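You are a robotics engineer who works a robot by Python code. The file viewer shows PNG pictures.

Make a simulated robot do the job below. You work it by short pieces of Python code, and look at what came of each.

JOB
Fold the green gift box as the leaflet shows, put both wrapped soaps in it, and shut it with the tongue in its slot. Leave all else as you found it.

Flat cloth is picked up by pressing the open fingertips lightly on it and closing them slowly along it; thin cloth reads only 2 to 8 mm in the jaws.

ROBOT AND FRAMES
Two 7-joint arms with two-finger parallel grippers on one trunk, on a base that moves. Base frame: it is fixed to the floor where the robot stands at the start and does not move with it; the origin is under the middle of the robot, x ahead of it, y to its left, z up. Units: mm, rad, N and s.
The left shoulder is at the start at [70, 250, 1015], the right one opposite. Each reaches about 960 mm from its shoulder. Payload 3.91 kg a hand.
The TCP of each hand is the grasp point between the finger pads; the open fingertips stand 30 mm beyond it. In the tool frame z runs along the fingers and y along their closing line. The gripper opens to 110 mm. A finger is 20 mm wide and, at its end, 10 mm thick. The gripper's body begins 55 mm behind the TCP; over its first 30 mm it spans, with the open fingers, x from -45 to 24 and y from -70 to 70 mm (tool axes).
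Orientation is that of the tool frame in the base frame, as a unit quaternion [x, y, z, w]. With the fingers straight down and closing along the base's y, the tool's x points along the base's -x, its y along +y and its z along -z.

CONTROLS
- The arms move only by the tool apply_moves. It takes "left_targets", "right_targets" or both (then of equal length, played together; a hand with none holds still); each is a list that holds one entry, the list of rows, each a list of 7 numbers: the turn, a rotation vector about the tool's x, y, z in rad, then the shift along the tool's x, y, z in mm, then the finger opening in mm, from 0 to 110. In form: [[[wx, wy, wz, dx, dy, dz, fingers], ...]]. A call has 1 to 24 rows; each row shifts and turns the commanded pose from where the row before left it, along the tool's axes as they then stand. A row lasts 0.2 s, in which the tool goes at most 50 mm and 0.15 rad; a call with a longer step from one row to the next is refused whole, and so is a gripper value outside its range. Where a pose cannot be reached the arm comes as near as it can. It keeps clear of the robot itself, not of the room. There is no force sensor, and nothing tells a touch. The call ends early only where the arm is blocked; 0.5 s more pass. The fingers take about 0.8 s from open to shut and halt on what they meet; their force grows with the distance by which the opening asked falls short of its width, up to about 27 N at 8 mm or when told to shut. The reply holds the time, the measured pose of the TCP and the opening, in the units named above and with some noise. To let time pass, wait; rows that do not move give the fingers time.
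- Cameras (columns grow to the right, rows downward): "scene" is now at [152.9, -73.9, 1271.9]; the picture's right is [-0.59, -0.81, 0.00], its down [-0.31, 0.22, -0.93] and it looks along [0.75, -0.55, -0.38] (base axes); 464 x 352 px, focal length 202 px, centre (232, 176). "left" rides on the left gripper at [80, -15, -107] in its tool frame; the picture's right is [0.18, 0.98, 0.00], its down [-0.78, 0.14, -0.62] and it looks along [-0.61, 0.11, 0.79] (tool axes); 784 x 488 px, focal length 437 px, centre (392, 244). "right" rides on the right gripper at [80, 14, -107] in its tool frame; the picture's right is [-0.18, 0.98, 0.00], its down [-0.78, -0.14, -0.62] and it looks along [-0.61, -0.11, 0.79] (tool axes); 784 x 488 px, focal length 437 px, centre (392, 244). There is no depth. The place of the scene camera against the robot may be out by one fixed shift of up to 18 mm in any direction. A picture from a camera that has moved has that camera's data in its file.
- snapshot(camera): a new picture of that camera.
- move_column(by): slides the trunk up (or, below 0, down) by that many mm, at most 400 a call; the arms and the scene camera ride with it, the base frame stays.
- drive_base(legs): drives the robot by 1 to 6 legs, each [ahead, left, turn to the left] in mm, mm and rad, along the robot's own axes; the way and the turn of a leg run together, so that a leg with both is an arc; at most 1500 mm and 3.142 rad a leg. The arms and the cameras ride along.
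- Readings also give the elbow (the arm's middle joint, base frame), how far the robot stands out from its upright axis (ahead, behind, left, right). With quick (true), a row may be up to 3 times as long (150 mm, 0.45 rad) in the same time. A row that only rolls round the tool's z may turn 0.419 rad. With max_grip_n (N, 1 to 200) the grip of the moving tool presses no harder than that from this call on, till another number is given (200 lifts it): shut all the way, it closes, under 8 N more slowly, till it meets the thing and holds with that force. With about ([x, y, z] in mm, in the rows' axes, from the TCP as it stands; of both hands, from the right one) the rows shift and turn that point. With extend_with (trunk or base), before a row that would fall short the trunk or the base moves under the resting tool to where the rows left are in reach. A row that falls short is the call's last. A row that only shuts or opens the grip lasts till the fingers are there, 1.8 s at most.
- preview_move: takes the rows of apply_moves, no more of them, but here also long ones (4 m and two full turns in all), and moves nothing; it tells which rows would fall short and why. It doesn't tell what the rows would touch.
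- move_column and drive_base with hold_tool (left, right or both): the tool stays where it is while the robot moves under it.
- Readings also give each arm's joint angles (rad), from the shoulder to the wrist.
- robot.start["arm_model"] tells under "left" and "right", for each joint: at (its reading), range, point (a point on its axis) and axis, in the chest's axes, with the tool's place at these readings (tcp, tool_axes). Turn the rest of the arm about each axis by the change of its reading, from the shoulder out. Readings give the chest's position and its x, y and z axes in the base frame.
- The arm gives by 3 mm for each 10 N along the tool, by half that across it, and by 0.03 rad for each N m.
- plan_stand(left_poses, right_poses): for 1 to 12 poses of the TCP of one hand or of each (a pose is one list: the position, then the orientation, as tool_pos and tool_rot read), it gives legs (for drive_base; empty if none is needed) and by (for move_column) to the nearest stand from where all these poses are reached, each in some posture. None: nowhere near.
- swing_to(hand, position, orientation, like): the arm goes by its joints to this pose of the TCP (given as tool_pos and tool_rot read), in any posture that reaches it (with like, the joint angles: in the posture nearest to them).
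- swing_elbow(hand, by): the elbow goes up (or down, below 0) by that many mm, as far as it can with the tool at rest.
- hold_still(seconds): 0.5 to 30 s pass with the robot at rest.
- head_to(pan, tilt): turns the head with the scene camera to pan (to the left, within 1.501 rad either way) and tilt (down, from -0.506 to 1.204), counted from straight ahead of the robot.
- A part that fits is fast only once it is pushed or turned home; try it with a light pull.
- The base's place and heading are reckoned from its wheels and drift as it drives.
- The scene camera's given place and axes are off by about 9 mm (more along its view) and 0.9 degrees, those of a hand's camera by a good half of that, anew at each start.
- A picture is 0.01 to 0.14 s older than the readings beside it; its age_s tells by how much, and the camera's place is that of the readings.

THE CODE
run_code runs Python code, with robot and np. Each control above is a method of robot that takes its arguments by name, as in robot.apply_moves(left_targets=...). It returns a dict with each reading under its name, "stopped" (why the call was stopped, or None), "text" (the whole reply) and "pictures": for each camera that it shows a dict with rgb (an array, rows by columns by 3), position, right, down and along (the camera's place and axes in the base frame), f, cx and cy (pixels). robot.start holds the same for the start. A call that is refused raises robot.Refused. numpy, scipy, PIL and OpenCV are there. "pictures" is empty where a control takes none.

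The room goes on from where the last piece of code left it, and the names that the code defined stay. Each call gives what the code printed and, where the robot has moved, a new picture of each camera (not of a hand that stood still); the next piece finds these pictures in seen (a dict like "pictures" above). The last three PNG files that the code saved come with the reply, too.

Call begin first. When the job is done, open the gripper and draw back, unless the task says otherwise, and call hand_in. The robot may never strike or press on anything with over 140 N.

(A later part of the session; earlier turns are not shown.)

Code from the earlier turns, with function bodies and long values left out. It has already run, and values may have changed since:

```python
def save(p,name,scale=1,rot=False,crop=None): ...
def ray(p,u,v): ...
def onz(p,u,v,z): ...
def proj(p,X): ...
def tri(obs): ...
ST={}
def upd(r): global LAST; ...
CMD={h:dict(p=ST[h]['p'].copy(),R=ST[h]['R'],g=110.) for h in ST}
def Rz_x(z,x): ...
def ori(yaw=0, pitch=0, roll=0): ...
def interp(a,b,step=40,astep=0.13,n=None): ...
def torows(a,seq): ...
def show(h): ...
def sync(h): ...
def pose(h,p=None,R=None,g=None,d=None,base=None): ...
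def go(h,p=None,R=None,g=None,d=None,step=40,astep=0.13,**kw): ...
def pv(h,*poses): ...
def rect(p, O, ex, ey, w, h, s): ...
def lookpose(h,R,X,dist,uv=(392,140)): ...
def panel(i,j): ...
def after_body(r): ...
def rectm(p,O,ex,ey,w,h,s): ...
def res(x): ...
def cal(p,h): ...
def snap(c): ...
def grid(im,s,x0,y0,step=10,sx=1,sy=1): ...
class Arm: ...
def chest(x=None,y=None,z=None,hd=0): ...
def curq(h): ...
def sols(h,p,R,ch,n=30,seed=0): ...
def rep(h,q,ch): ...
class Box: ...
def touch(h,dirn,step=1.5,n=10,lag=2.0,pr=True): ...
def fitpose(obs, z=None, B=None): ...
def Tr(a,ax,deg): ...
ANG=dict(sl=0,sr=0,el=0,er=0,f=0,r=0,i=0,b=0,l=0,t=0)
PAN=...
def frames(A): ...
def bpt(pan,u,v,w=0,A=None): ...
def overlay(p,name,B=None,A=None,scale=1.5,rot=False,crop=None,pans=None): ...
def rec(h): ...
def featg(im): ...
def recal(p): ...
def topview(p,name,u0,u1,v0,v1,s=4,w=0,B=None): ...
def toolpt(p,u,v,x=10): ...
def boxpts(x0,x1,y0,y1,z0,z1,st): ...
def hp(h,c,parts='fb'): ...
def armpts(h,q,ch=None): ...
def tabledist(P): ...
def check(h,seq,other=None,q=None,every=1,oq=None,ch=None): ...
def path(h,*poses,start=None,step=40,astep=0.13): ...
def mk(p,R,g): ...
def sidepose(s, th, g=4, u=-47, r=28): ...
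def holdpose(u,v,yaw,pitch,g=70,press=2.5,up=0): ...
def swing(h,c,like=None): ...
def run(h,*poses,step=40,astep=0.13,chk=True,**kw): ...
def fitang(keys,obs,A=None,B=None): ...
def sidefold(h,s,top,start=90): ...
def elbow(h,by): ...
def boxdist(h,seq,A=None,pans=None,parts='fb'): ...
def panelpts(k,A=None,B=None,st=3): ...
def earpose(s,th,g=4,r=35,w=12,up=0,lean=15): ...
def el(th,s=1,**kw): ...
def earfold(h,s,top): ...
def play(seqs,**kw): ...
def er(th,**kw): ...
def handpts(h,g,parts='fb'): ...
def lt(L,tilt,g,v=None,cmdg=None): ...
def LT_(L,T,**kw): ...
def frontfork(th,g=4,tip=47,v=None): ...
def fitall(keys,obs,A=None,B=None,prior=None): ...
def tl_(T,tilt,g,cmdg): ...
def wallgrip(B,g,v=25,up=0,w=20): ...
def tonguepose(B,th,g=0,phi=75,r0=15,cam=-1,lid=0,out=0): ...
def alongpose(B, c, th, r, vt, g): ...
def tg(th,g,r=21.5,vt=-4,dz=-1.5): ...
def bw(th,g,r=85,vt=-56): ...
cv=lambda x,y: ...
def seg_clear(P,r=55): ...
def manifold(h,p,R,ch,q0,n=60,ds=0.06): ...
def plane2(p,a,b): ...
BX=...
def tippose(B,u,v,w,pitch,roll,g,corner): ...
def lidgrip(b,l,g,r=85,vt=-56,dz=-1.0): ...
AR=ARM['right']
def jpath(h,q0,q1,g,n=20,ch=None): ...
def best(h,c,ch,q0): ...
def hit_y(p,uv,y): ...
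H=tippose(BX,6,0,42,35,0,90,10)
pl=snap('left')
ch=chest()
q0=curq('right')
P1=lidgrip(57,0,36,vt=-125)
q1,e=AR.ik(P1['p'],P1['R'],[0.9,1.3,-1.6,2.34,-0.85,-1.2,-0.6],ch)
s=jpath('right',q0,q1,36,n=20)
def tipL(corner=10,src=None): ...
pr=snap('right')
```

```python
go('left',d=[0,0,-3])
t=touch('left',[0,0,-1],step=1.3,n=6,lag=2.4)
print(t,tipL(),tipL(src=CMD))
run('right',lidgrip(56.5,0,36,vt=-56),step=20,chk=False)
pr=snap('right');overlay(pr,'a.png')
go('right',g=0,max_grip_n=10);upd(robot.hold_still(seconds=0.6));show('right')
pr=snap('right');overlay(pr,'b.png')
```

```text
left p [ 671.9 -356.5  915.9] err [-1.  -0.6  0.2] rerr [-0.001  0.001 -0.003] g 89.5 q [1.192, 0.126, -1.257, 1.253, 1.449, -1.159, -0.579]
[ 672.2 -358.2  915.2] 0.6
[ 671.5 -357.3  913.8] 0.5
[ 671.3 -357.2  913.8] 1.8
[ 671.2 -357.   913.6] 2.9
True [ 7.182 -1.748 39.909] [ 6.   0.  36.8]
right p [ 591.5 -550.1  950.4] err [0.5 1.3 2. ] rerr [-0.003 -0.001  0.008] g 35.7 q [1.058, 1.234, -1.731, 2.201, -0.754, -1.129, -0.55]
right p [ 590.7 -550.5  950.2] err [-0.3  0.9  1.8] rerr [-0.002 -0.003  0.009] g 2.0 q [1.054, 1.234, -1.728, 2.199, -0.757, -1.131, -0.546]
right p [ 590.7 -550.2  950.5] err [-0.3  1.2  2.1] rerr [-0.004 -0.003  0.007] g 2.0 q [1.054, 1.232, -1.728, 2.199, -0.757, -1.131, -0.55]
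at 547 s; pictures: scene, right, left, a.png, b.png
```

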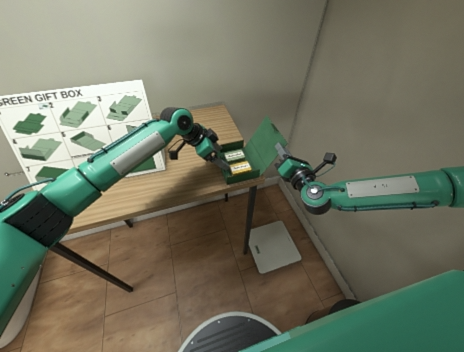

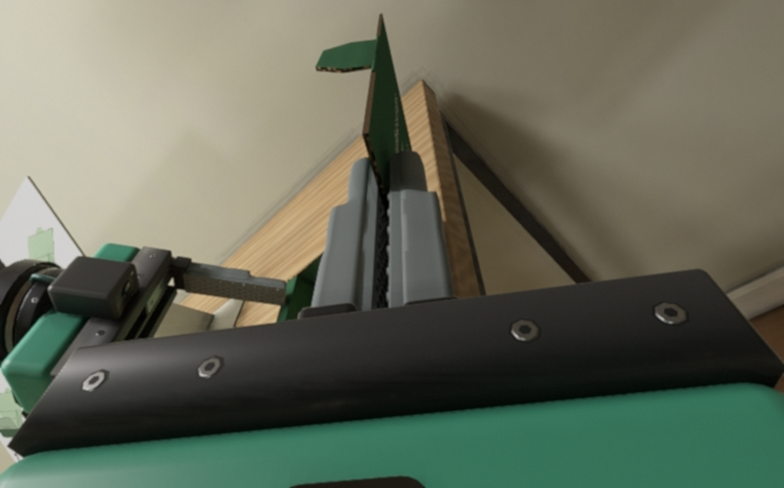

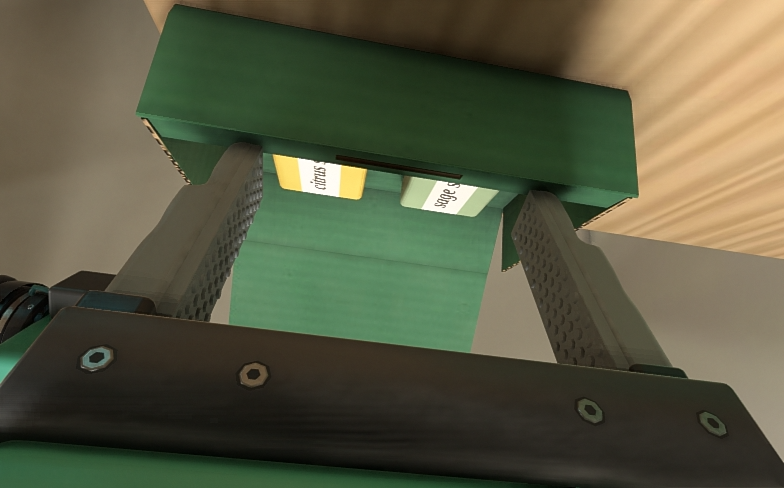

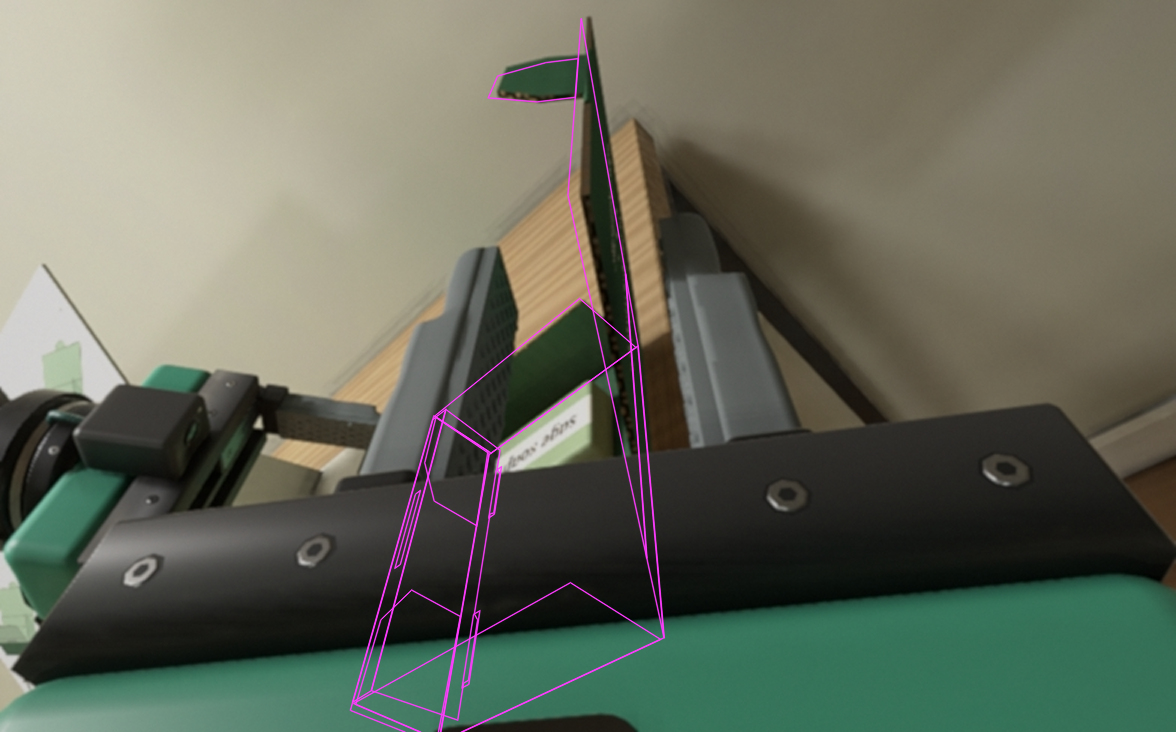

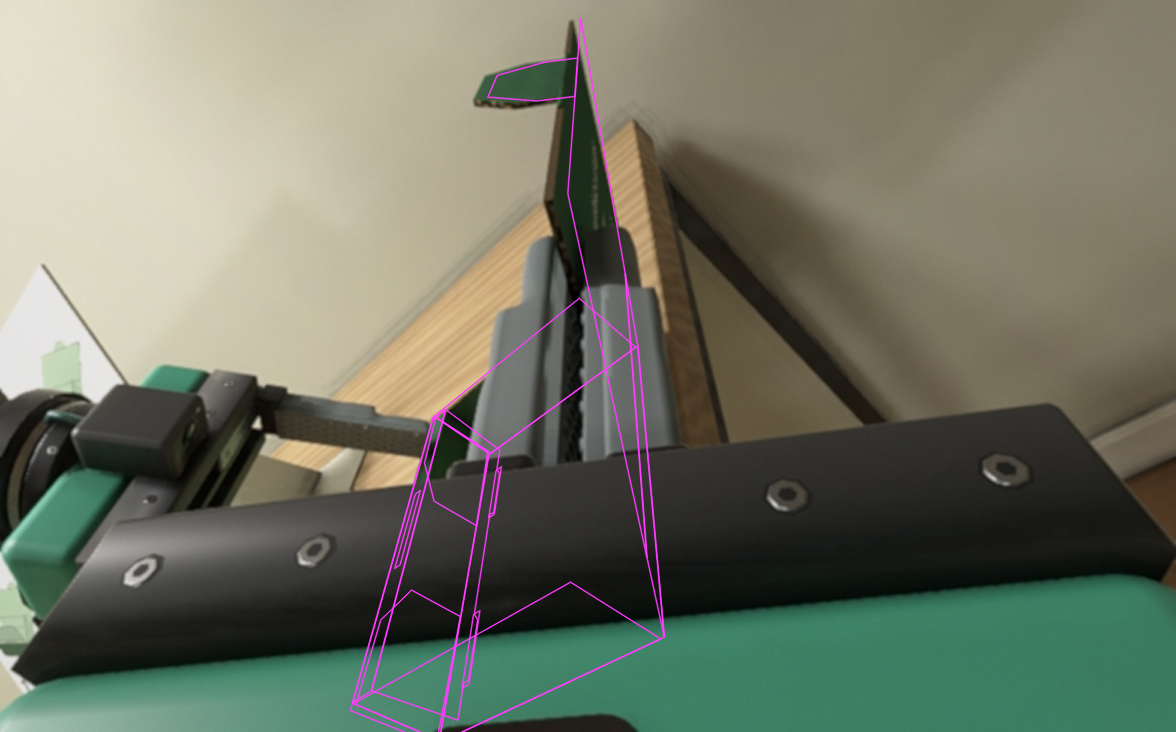

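```python
def bl(l): return 56.5-16.5*min(1,l/60)
s=[lidgrip(bl(l),l,0) for l in np.arange(5,51,5)]
check('right',s)
play({'right':s})
ANG.update(b=bl(50),l=50)
pr=snap('right');overlay(pr,'a.png');pl=snap('left');overlay(pl,'b.png')
```

```text
right: ikerr 0.0 margin 0.30 other 108 leaflet 333 table 83 rwall 66 bwall 488 end q=[ 1.14  1.13 -1.81  2.22 -0.69 -1.24 -1.23] m=0.30 elbow=[ 274. -831. 1098.] wrist=[ 400. -513.  956.]
right p [ 590.2 -506.3  958.5] err [0.3 2.1 2.9] rerr [ 0.001 -0.006  0.001] g 1.1 q [1.178, 1.124, -1.85, 2.236, -0.688, -1.267, -1.23]
at 550 s; pictures: scene, right, a.png, b.png
```

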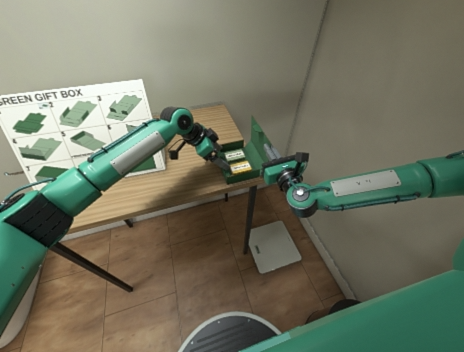

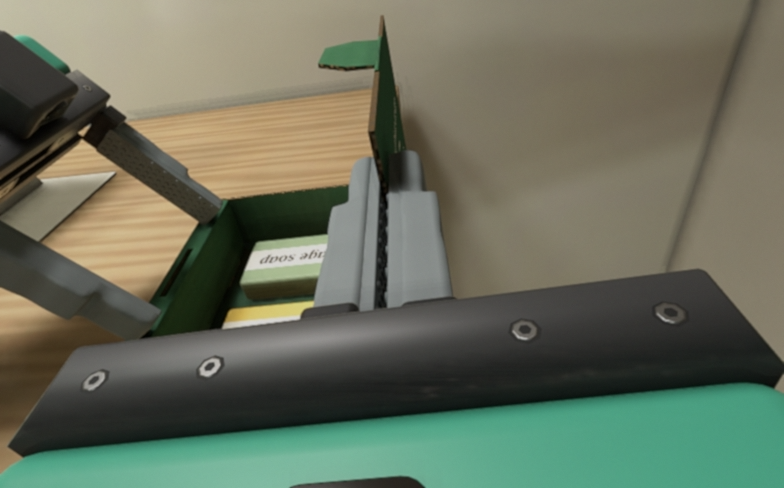

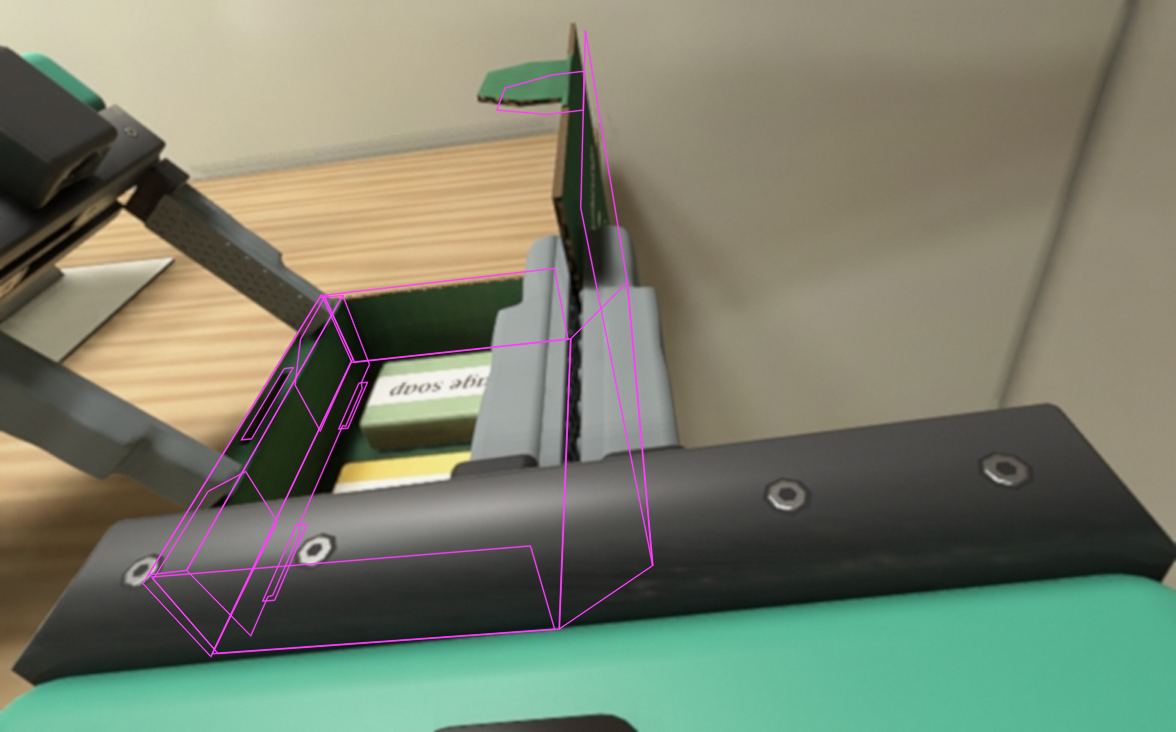

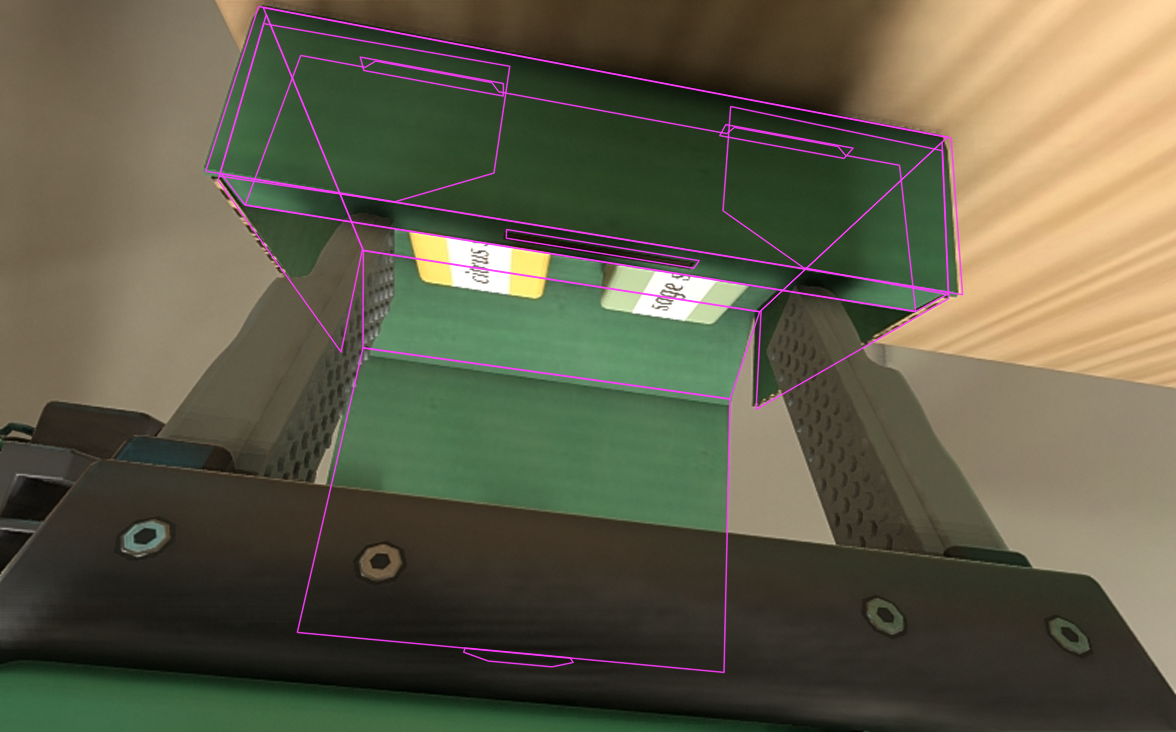

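```python
def bl(l): return np.interp(l,[0,50,95,120],[56.5,42.75,36,33])
s=[lidgrip(bl(l),l,0) for l in np.arange(55,96,5)]
check('right',s)
play({'right':s})
ANG.update(b=bl(95),l=95)
pr=snap('right');overlay(pr,'a.png');pl=snap('left');overlay(pl,'b.png')
```

```text
right: ikerr 0.1 margin 0.29 other 74 leaflet 290 table 53 rwall 85 bwall 487 end q=[ 1.23  0.96 -1.98  2.18 -0.67 -1.41 -1.86] m=0.33 elbow=[ 332. -793. 1091.] wrist=[ 399. -465.  931.]
right p [ 587.4 -456.9  933.9] err [-1.2  3.1  3. ] rerr [-0.007 -0.005  0.006] g 1.2 q [1.218, 0.955, -1.969, 2.192, -0.681, -1.419, -1.887]
at 552 s; pictures: scene, right, a.png, b.png
```

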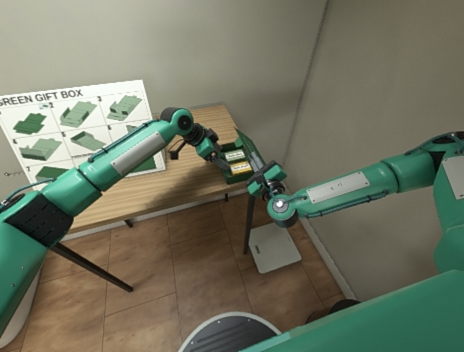

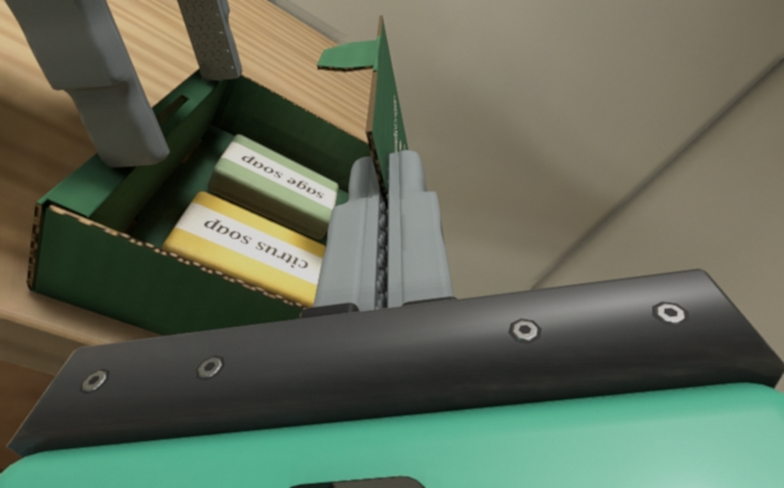

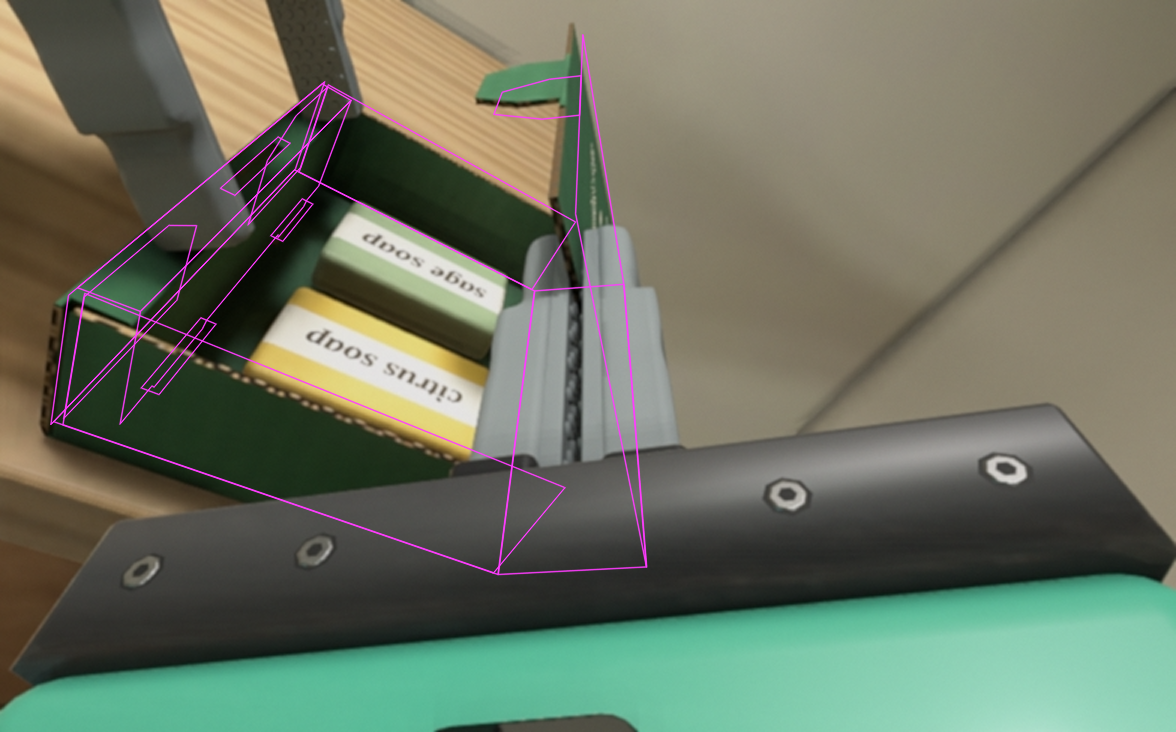

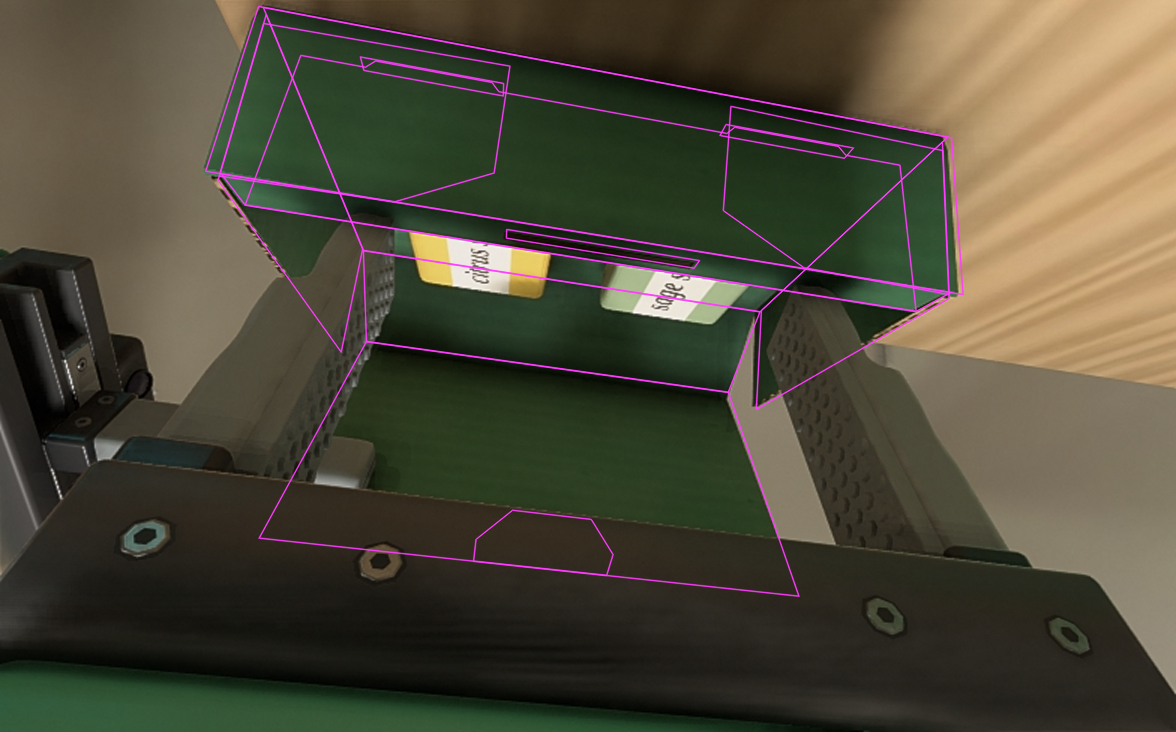

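```python
def bl(l): return np.interp(l,[0,50,95,121],[56.5,42.75,36,30])
s=[lidgrip(bl(l),l,0) for l in (100,105,110,114,118,121)]
check('right',s);boxdist('right',s[-1:],A=dict(ANG,b=30,l=121),pans=['sr','r','f'])
play({'right':s})
ANG.update(b=bl(121),l=121)
pr=snap('right');overlay(pr,'a.png');pl=snap('left');overlay(pl,'b.png')
```

```text
right: ikerr 0.0 margin 0.35 other 47 leaflet 281 table 45 rwall 122 bwall 487 end q=[ 1.23  0.88 -2.05  2.12 -0.69 -1.47 -2.16] m=0.39 elbow=[ 353. -770. 1083.] wrist=[ 398. -449.  904.]
right {'sr': 4, 'r': 55, 'f': 65}
right p [ 587.8 -441.5  907.3] err [-0.4  2.5  3.2] rerr [-0.009 -0.004  0.004] g 1.7 q [1.243, 0.869, -2.063, 2.138, -0.688, -1.489, -2.178]
at 554 s; pictures: scene, right, a.png, b.png
```

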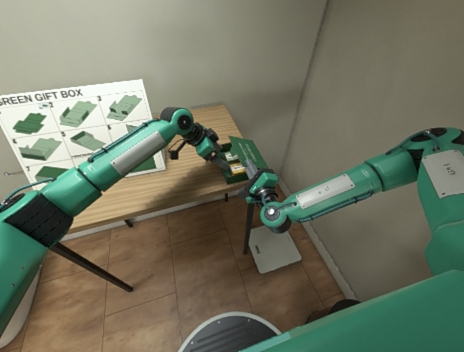

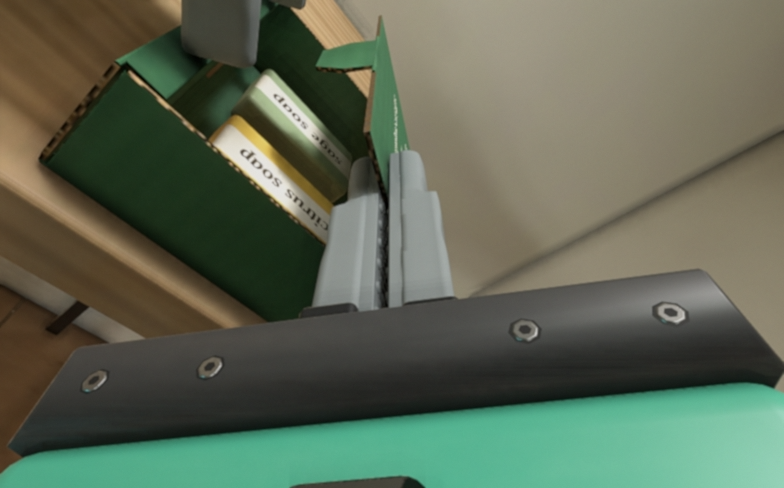

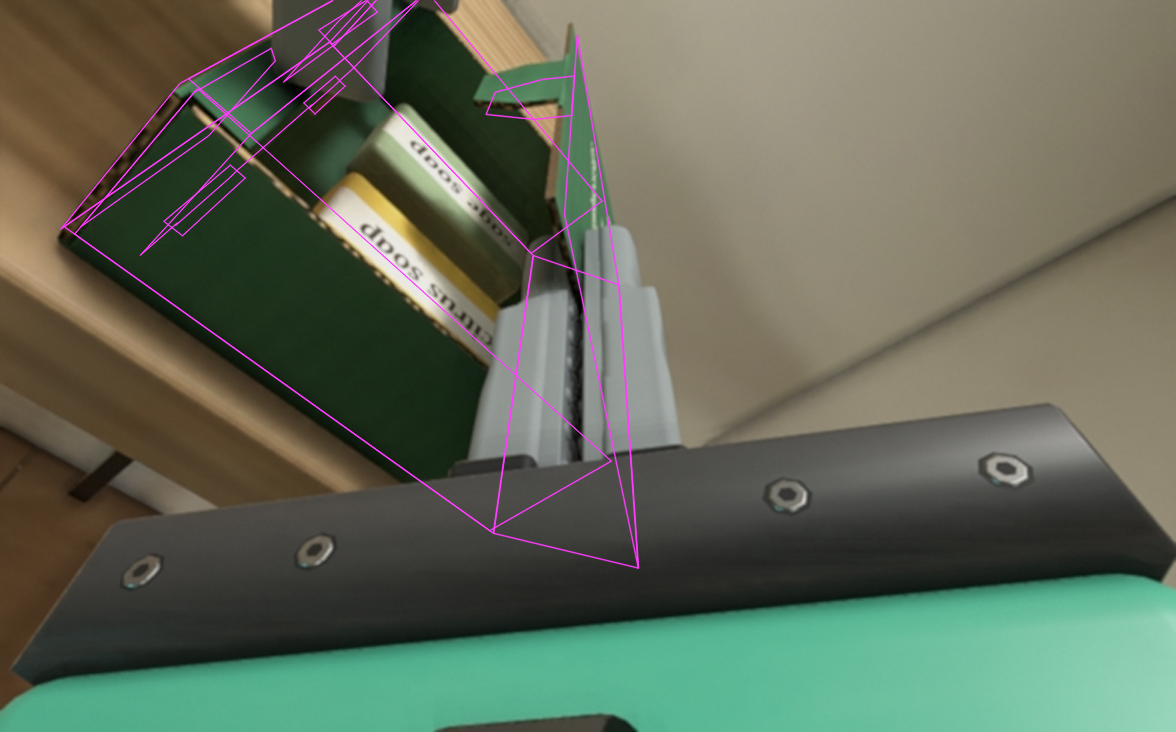

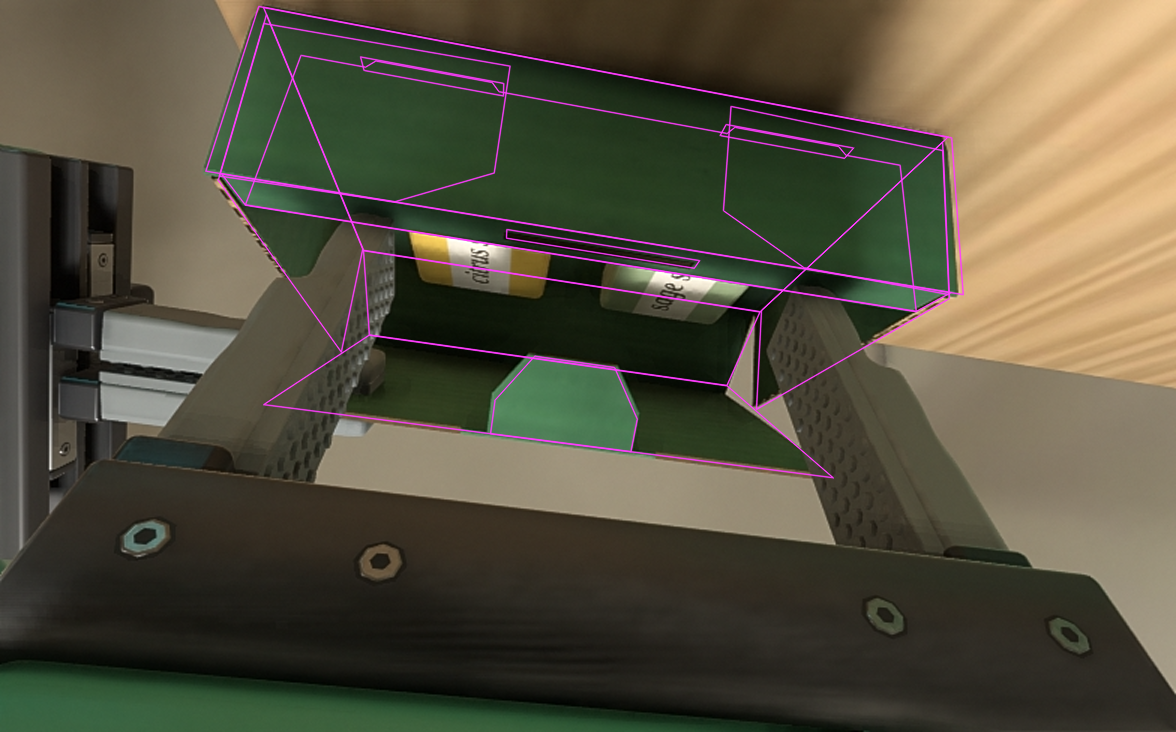

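```python
upd(robot.hold_still(seconds=1.0))
s=[lidgrip(30+26*t,121-43*t,0,dz=-2) for t in np.linspace(0,1,9)[1:]]
check('right',s)
play({'right':s})
go('right',g=30);upd(robot.hold_still(seconds=0.5))
ANG.update(b=57,l=77)
pr=snap('right');overlay(pr,'a.png');pl=snap('left');overlay(pl,'b.png')
```

```text
right: ikerr 0.0 margin 0.32 other 48 leaflet 280 table 47 rwall 126 bwall 487 end q=[ 1.24  0.92 -1.98  2.19 -0.65 -1.44 -1.94] m=0.32 elbow=[ 344. -784. 1090.] wrist=[ 398. -451.  937.]
right p [ 588.1 -443.   939.3] err [-0.1  2.8  1.8] rerr [-0.005 -0.003 -0.002] g 1.5 q [1.227, 0.92, -1.962, 2.203, -0.649, -1.454, -1.963]
right p [ 587.9 -442.6  939.4] err [-0.3  3.2  1.9] rerr [-0.005 -0.003 -0.002] g 30.3 q [1.227, 0.92, -1.96, 2.204, -0.648, -1.456, -1.963]
at 558 s; pictures: scene, right, a.png, b.png
```

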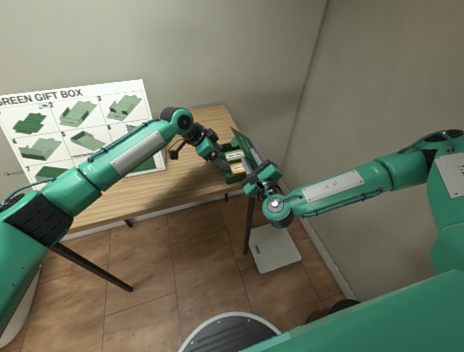

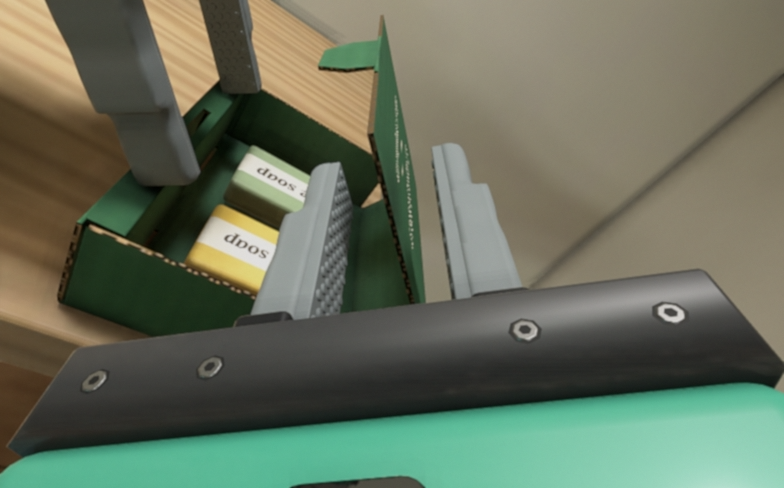

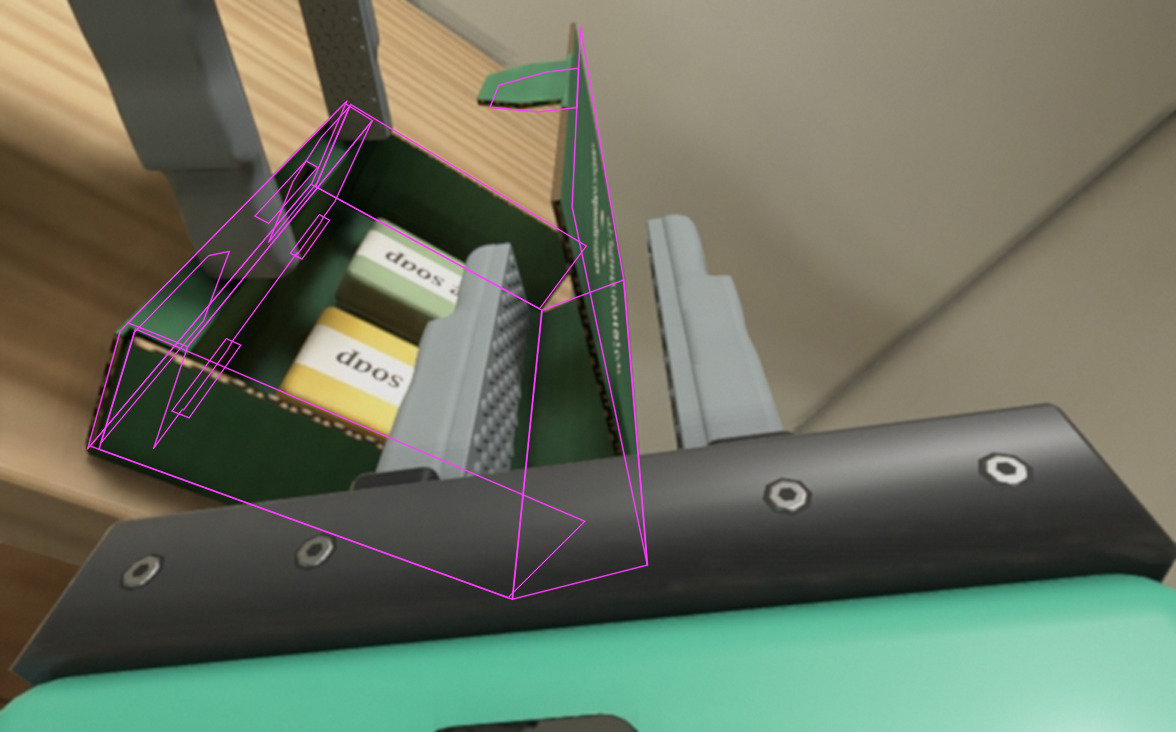

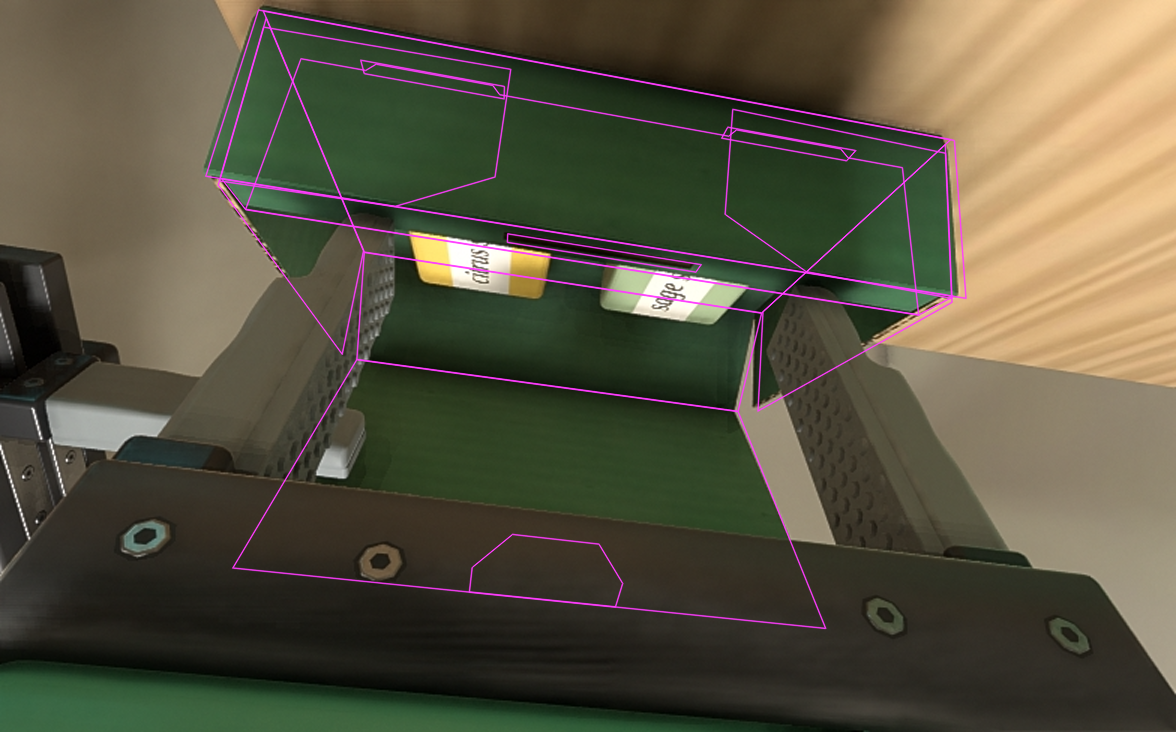

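```python
run('right',lidgrip(56,78,30,vt=-125,dz=-2),step=25)
go('left',d=[0,0,12],step=6)
go('left',d=BX.D([-50,0,45]) if callable(getattr(BX,'D')) else None)
pl=snap('left');overlay(pl,'a.png')
S0=tippose(BX,-45,0,95,38,0,110,10)
rolls=[mk(CMD['left']['p'],ori(BX.yaw,35,r),110) for r in np.linspace(0,180,25)[1:]]
q=check('left',rolls);boxdist('left',rolls,pans=['l','t','r','f'])
rolls2=[mk(CMD['left']['p'],ori(BX.yaw,35,-r),110) for r in np.linspace(0,180,25)[1:]]
q=check('left',rolls2);boxdist('left',rolls2,pans=['l','t','r','f'])
```

```text
right: ikerr 0.0 margin 0.17 other 56 leaflet 288 table 69 rwall 115 bwall 510 end q=[ 1.16  0.97 -2.02  2.34 -0.76 -1.57 -1.99] m=0.17 elbow=[ 323. -796. 1076.] wrist=[ 329. -453.  937.]
right p [ 519.8 -445.8  939.5] err [0.5 1.8 2. ] rerr [-0.005  0.    -0.003] g 30.3 q [1.155, 0.96, -2.019, 2.347, -0.761, -1.581, -2.004]
left p [ 672.2 -356.9  923.2] err [-0.7 -1.   0.7] rerr [-0.001  0.001 -0.005] g 89.5 q [1.199, 0.124, -1.251, 1.257, 1.45, -1.168, -0.574]
Traceback (most recent call last):
  File "code5", line 46, in go
    return play({h:interp(CMD[h],pose(h,p,R,g,d),step,astep)},**kw)
  File "code50", line 6, in play
    return _play(seqs,**kw)
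  File "code14", line 6, in play
    args={h+'_targets':[torows(CMD[h],seqs[h][i:i+24])] for h in seqs}
                        ~~~~~~^^^^^^^^^^^^^^^^^^^^^^^^
  File "code5", line 18, in torows
    rows.append([float(x) for x in list(w)+list(d)+[b['g']]]);a=b
                 ~~~~~^^^
TypeError: only length-1 arrays can be converted to Python scalars
at 560 s; pictures: scene, right, left
```

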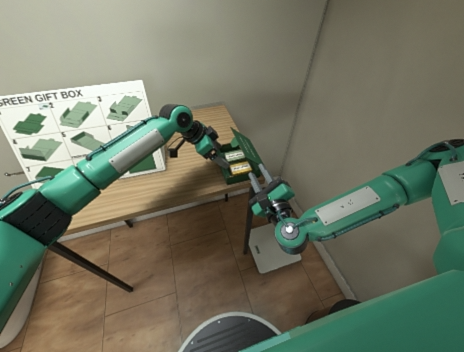

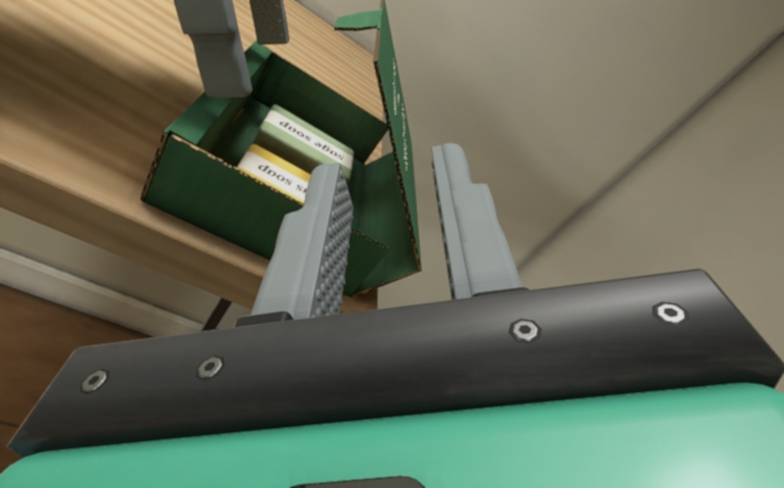

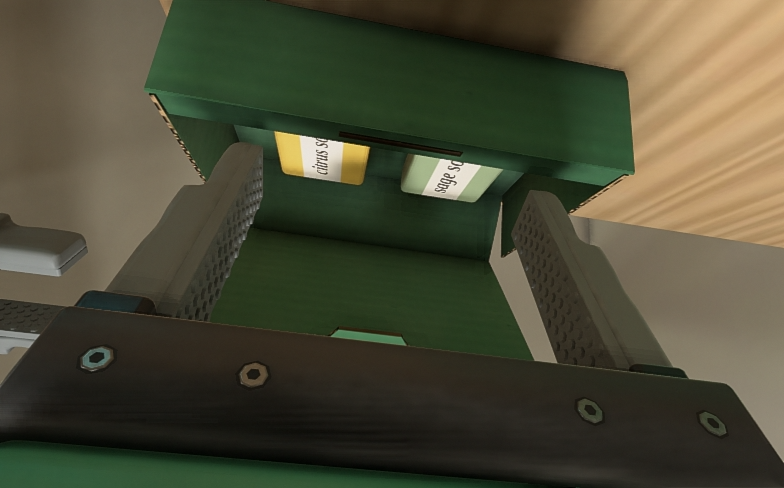

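```python
print(CMD['left']['p'],BX.D(-50,0,45))
go('left',d=BX.D(-50,0,45))
pl=snap('left');overlay(pl,'a.png')
rolls=[mk(CMD['left']['p'],ori(BX.yaw,35,r),110) for r in np.linspace(0,180,25)[1:]]
q=check('left',rolls);boxdist('left',rolls,pans=['l','t','r','f'])
rolls2=[mk(CMD['left']['p'],ori(BX.yaw,35,-r),110) for r in np.linspace(0,180,25)[1:]]
q=check('left',rolls2);boxdist('left',rolls2,pans=['l','t','r','f'])
```

```text
[ 672.941 -355.898  922.529] [-1.293 49.983 45.   ]
left p [ 670.6 -306.   969.2] err [-1.  -0.1  1.7] rerr [-0.001  0.001 -0.005] g 89.5 q [1.23, 0.236, -1.197, 1.375, 1.494, -1.243, -0.557]
left: ikerr 70.6 margin 0.00 other 102 leaflet 52 table 63 rwall 588 bwall 314 end q=[ 1.29  0.25 -1.29  1.35  1.57 -1.18 -3.  ] m=0.00 elbow=[ 460.  106. 1079.] wrist=[ 668. -197. 1123.]
left {'l': 50, 't': 45, 'r': 68, 'f': 68}
left: ikerr 0.0 margin 0.44 other 102 leaflet 83 table 63 rwall 588 bwall 350 end q=[ 1.17  0.2  -1.1   1.35  1.42 -1.31  2.56] m=0.44 elbow=[ 450.   90. 1038.] wrist=[ 669. -197. 1123.]
left {'l': 50, 't': 45, 'r': 68, 'f': 68}
at 561 s; pictures: scene, left, a.png
```

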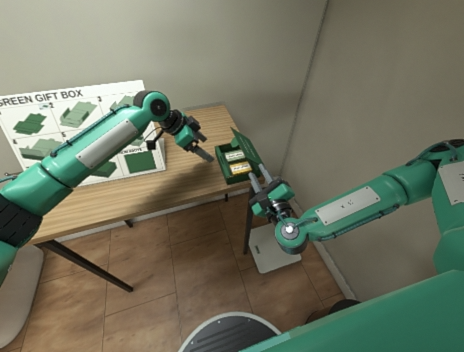

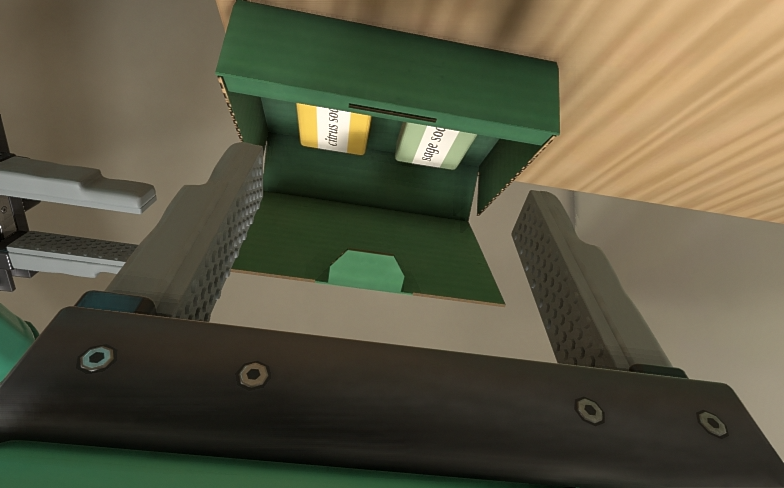

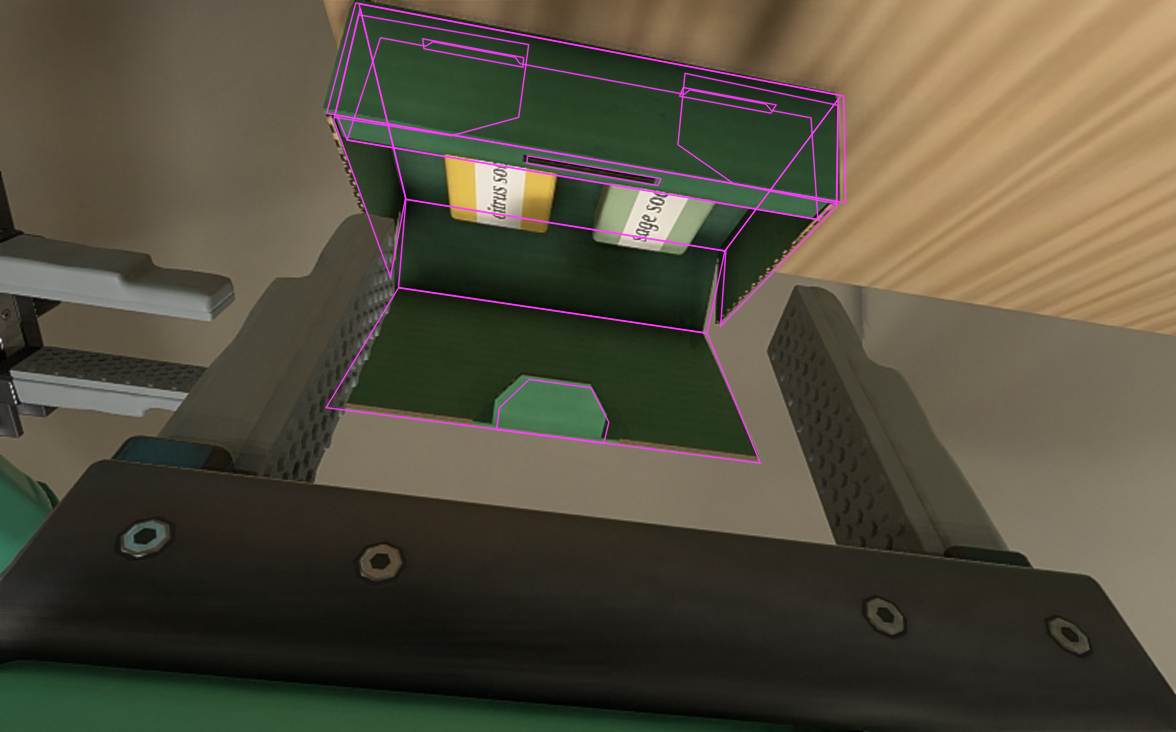

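```python
save(pl,'c.png',4,crop=(290,230,520,320))
play({'left':rolls2})
S1=tippose(BX,-12,0,32,38,180,110,10)
s=path('left',pose('left',base=S1,d=BX.D(-15,0,25)),S1,step=20)
check('left',s);boxdist('left',s,pans=['l','t','r','f'],parts='fbc')
play({'left':s})
print(tipL())
pl=snap('left');overlay(pl,'a.png')
```

```text
left p [ 670.5 -307.3  967.2] err [-1.1 -1.4 -0.3] rerr [ 0.002 -0.003  0.003] g 109.6 q [1.187, 0.216, -1.127, 1.377, 1.433, -1.297, 2.588]
left: ikerr 0.1 margin 0.46 other 105 leaflet 62 table 21 rwall 617 bwall 356 end q=[ 1.08  0.18 -1.15  1.28  1.41 -1.17  2.47] m=0.53 elbow=[ 435.   81. 1002.] wrist=[ 669. -204. 1043.]
left {'l': 96, 't': 88, 'r': 16, 'f': 12}
left p [ 671.3 -321.4  894.3] err [-0.7 -0.9  1.4] rerr [ 0.002  0.001 -0.001] g 109.6 q [1.07, 0.187, -1.138, 1.307, 1.389, -1.182, 2.489]
[-11.187  -0.791  33.379]
at 567 s; pictures: scene, left, c.png, a.png
```

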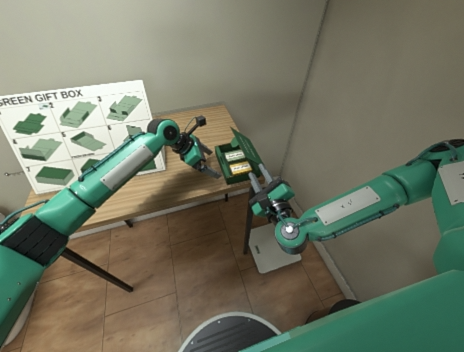

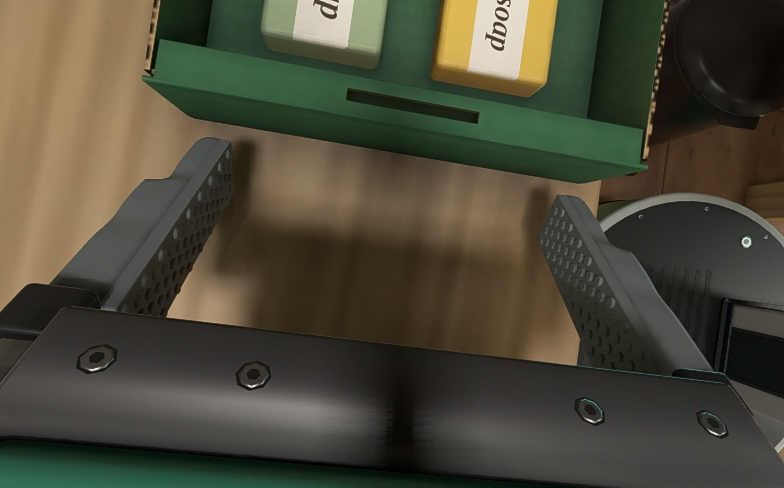

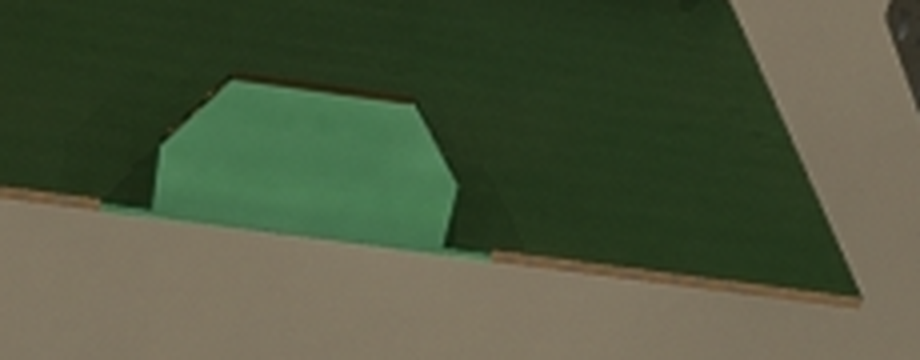

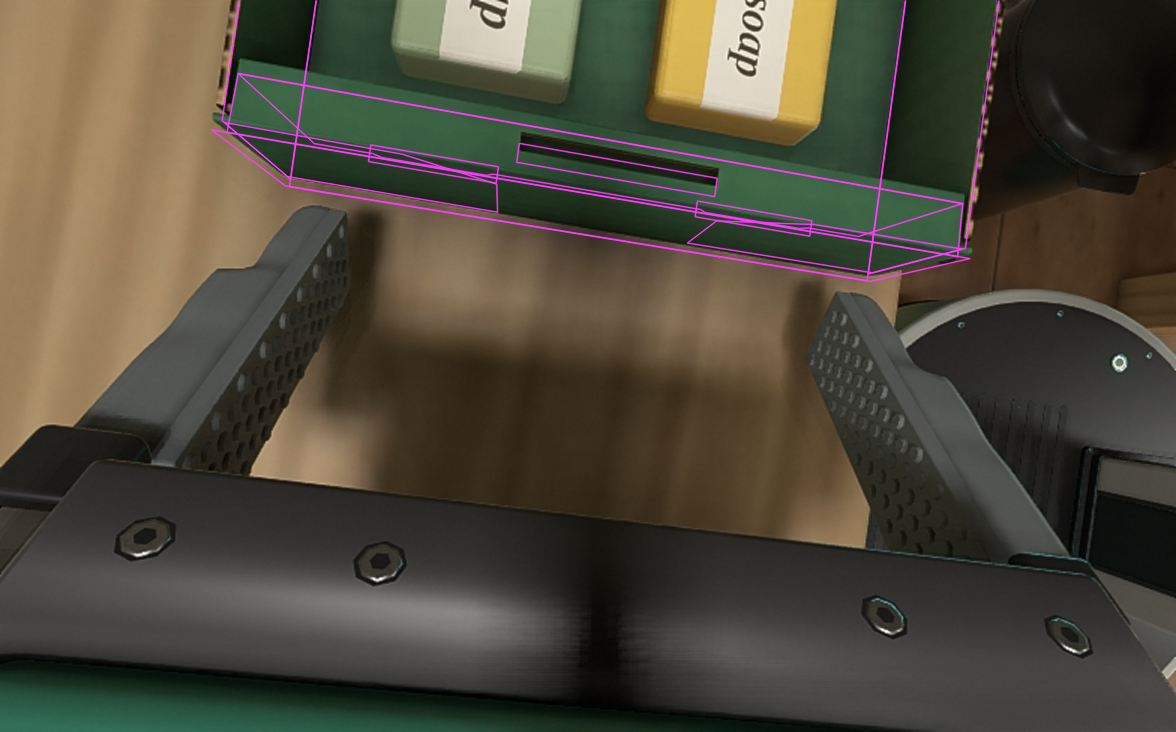

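```python
k=1/1.5
def fitrim(p,pts):
    X=[(8,21.5,42),(8,-21.5,42),(4,21.5,42),(4,-21.5,42),(12,79.5,42),(12,-79.5,42)]
    return fitpose([(p,np.array(uv,float),x) for uv,x in zip(pts,X) if uv is not None])
print(PAN['r'],PAN['l'],PAN['t'],PAN['b'])
B1=fitrim(pl,[(347.5,88.5),(479,112),(346.5,100),(478,123.5),(160,39),(642,130)])
overlay(pl,'b.png',B=B1)
go('left',d=BX.D(10,0,0),step=5)
pl=snap('left');overlay(pl,'a.png',B=B1)
print(tipL(),B1.L(ST['left']['p']+ST['left']['R'].apply([10,0,31])))
```

```text
[[(-42, -79), (-42, 79), (-54, 78.5), (-54, -78.5)], [(-46, -21.5), (-46, 21.5), (-50, 21.5), (-50, -21.5)]] [[(162.5, -81), (275, -81), (275, 81), (162.5, 81)]] [[(275, -20), (285, -20), (299, -11), (299, 11), (285, 20), (275, 20)]] [[(118.5, -81), (162.5, -81), (162.5, 81), (118.5, 81)]]
fit [ 672.845 -361.805  -88.856] res [ 0.3 -0.9  0.5 -0.1 -0.6  0.1 -0.3  0.5 -2.7 -0.1  3.6  0.5]
left p [ 671.5 -332.9  894.2] err [-0.8 -2.4  1.3] rerr [ 0.002  0.001 -0.001] g 109.6 q [1.087, 0.171, -1.161, 1.292, 1.398, -1.168, 2.499]
[ 0.315 -0.889 33.279] [-1.995 -0.652 33.279]
at 568 s; pictures: scene, left, b.png, a.png
```

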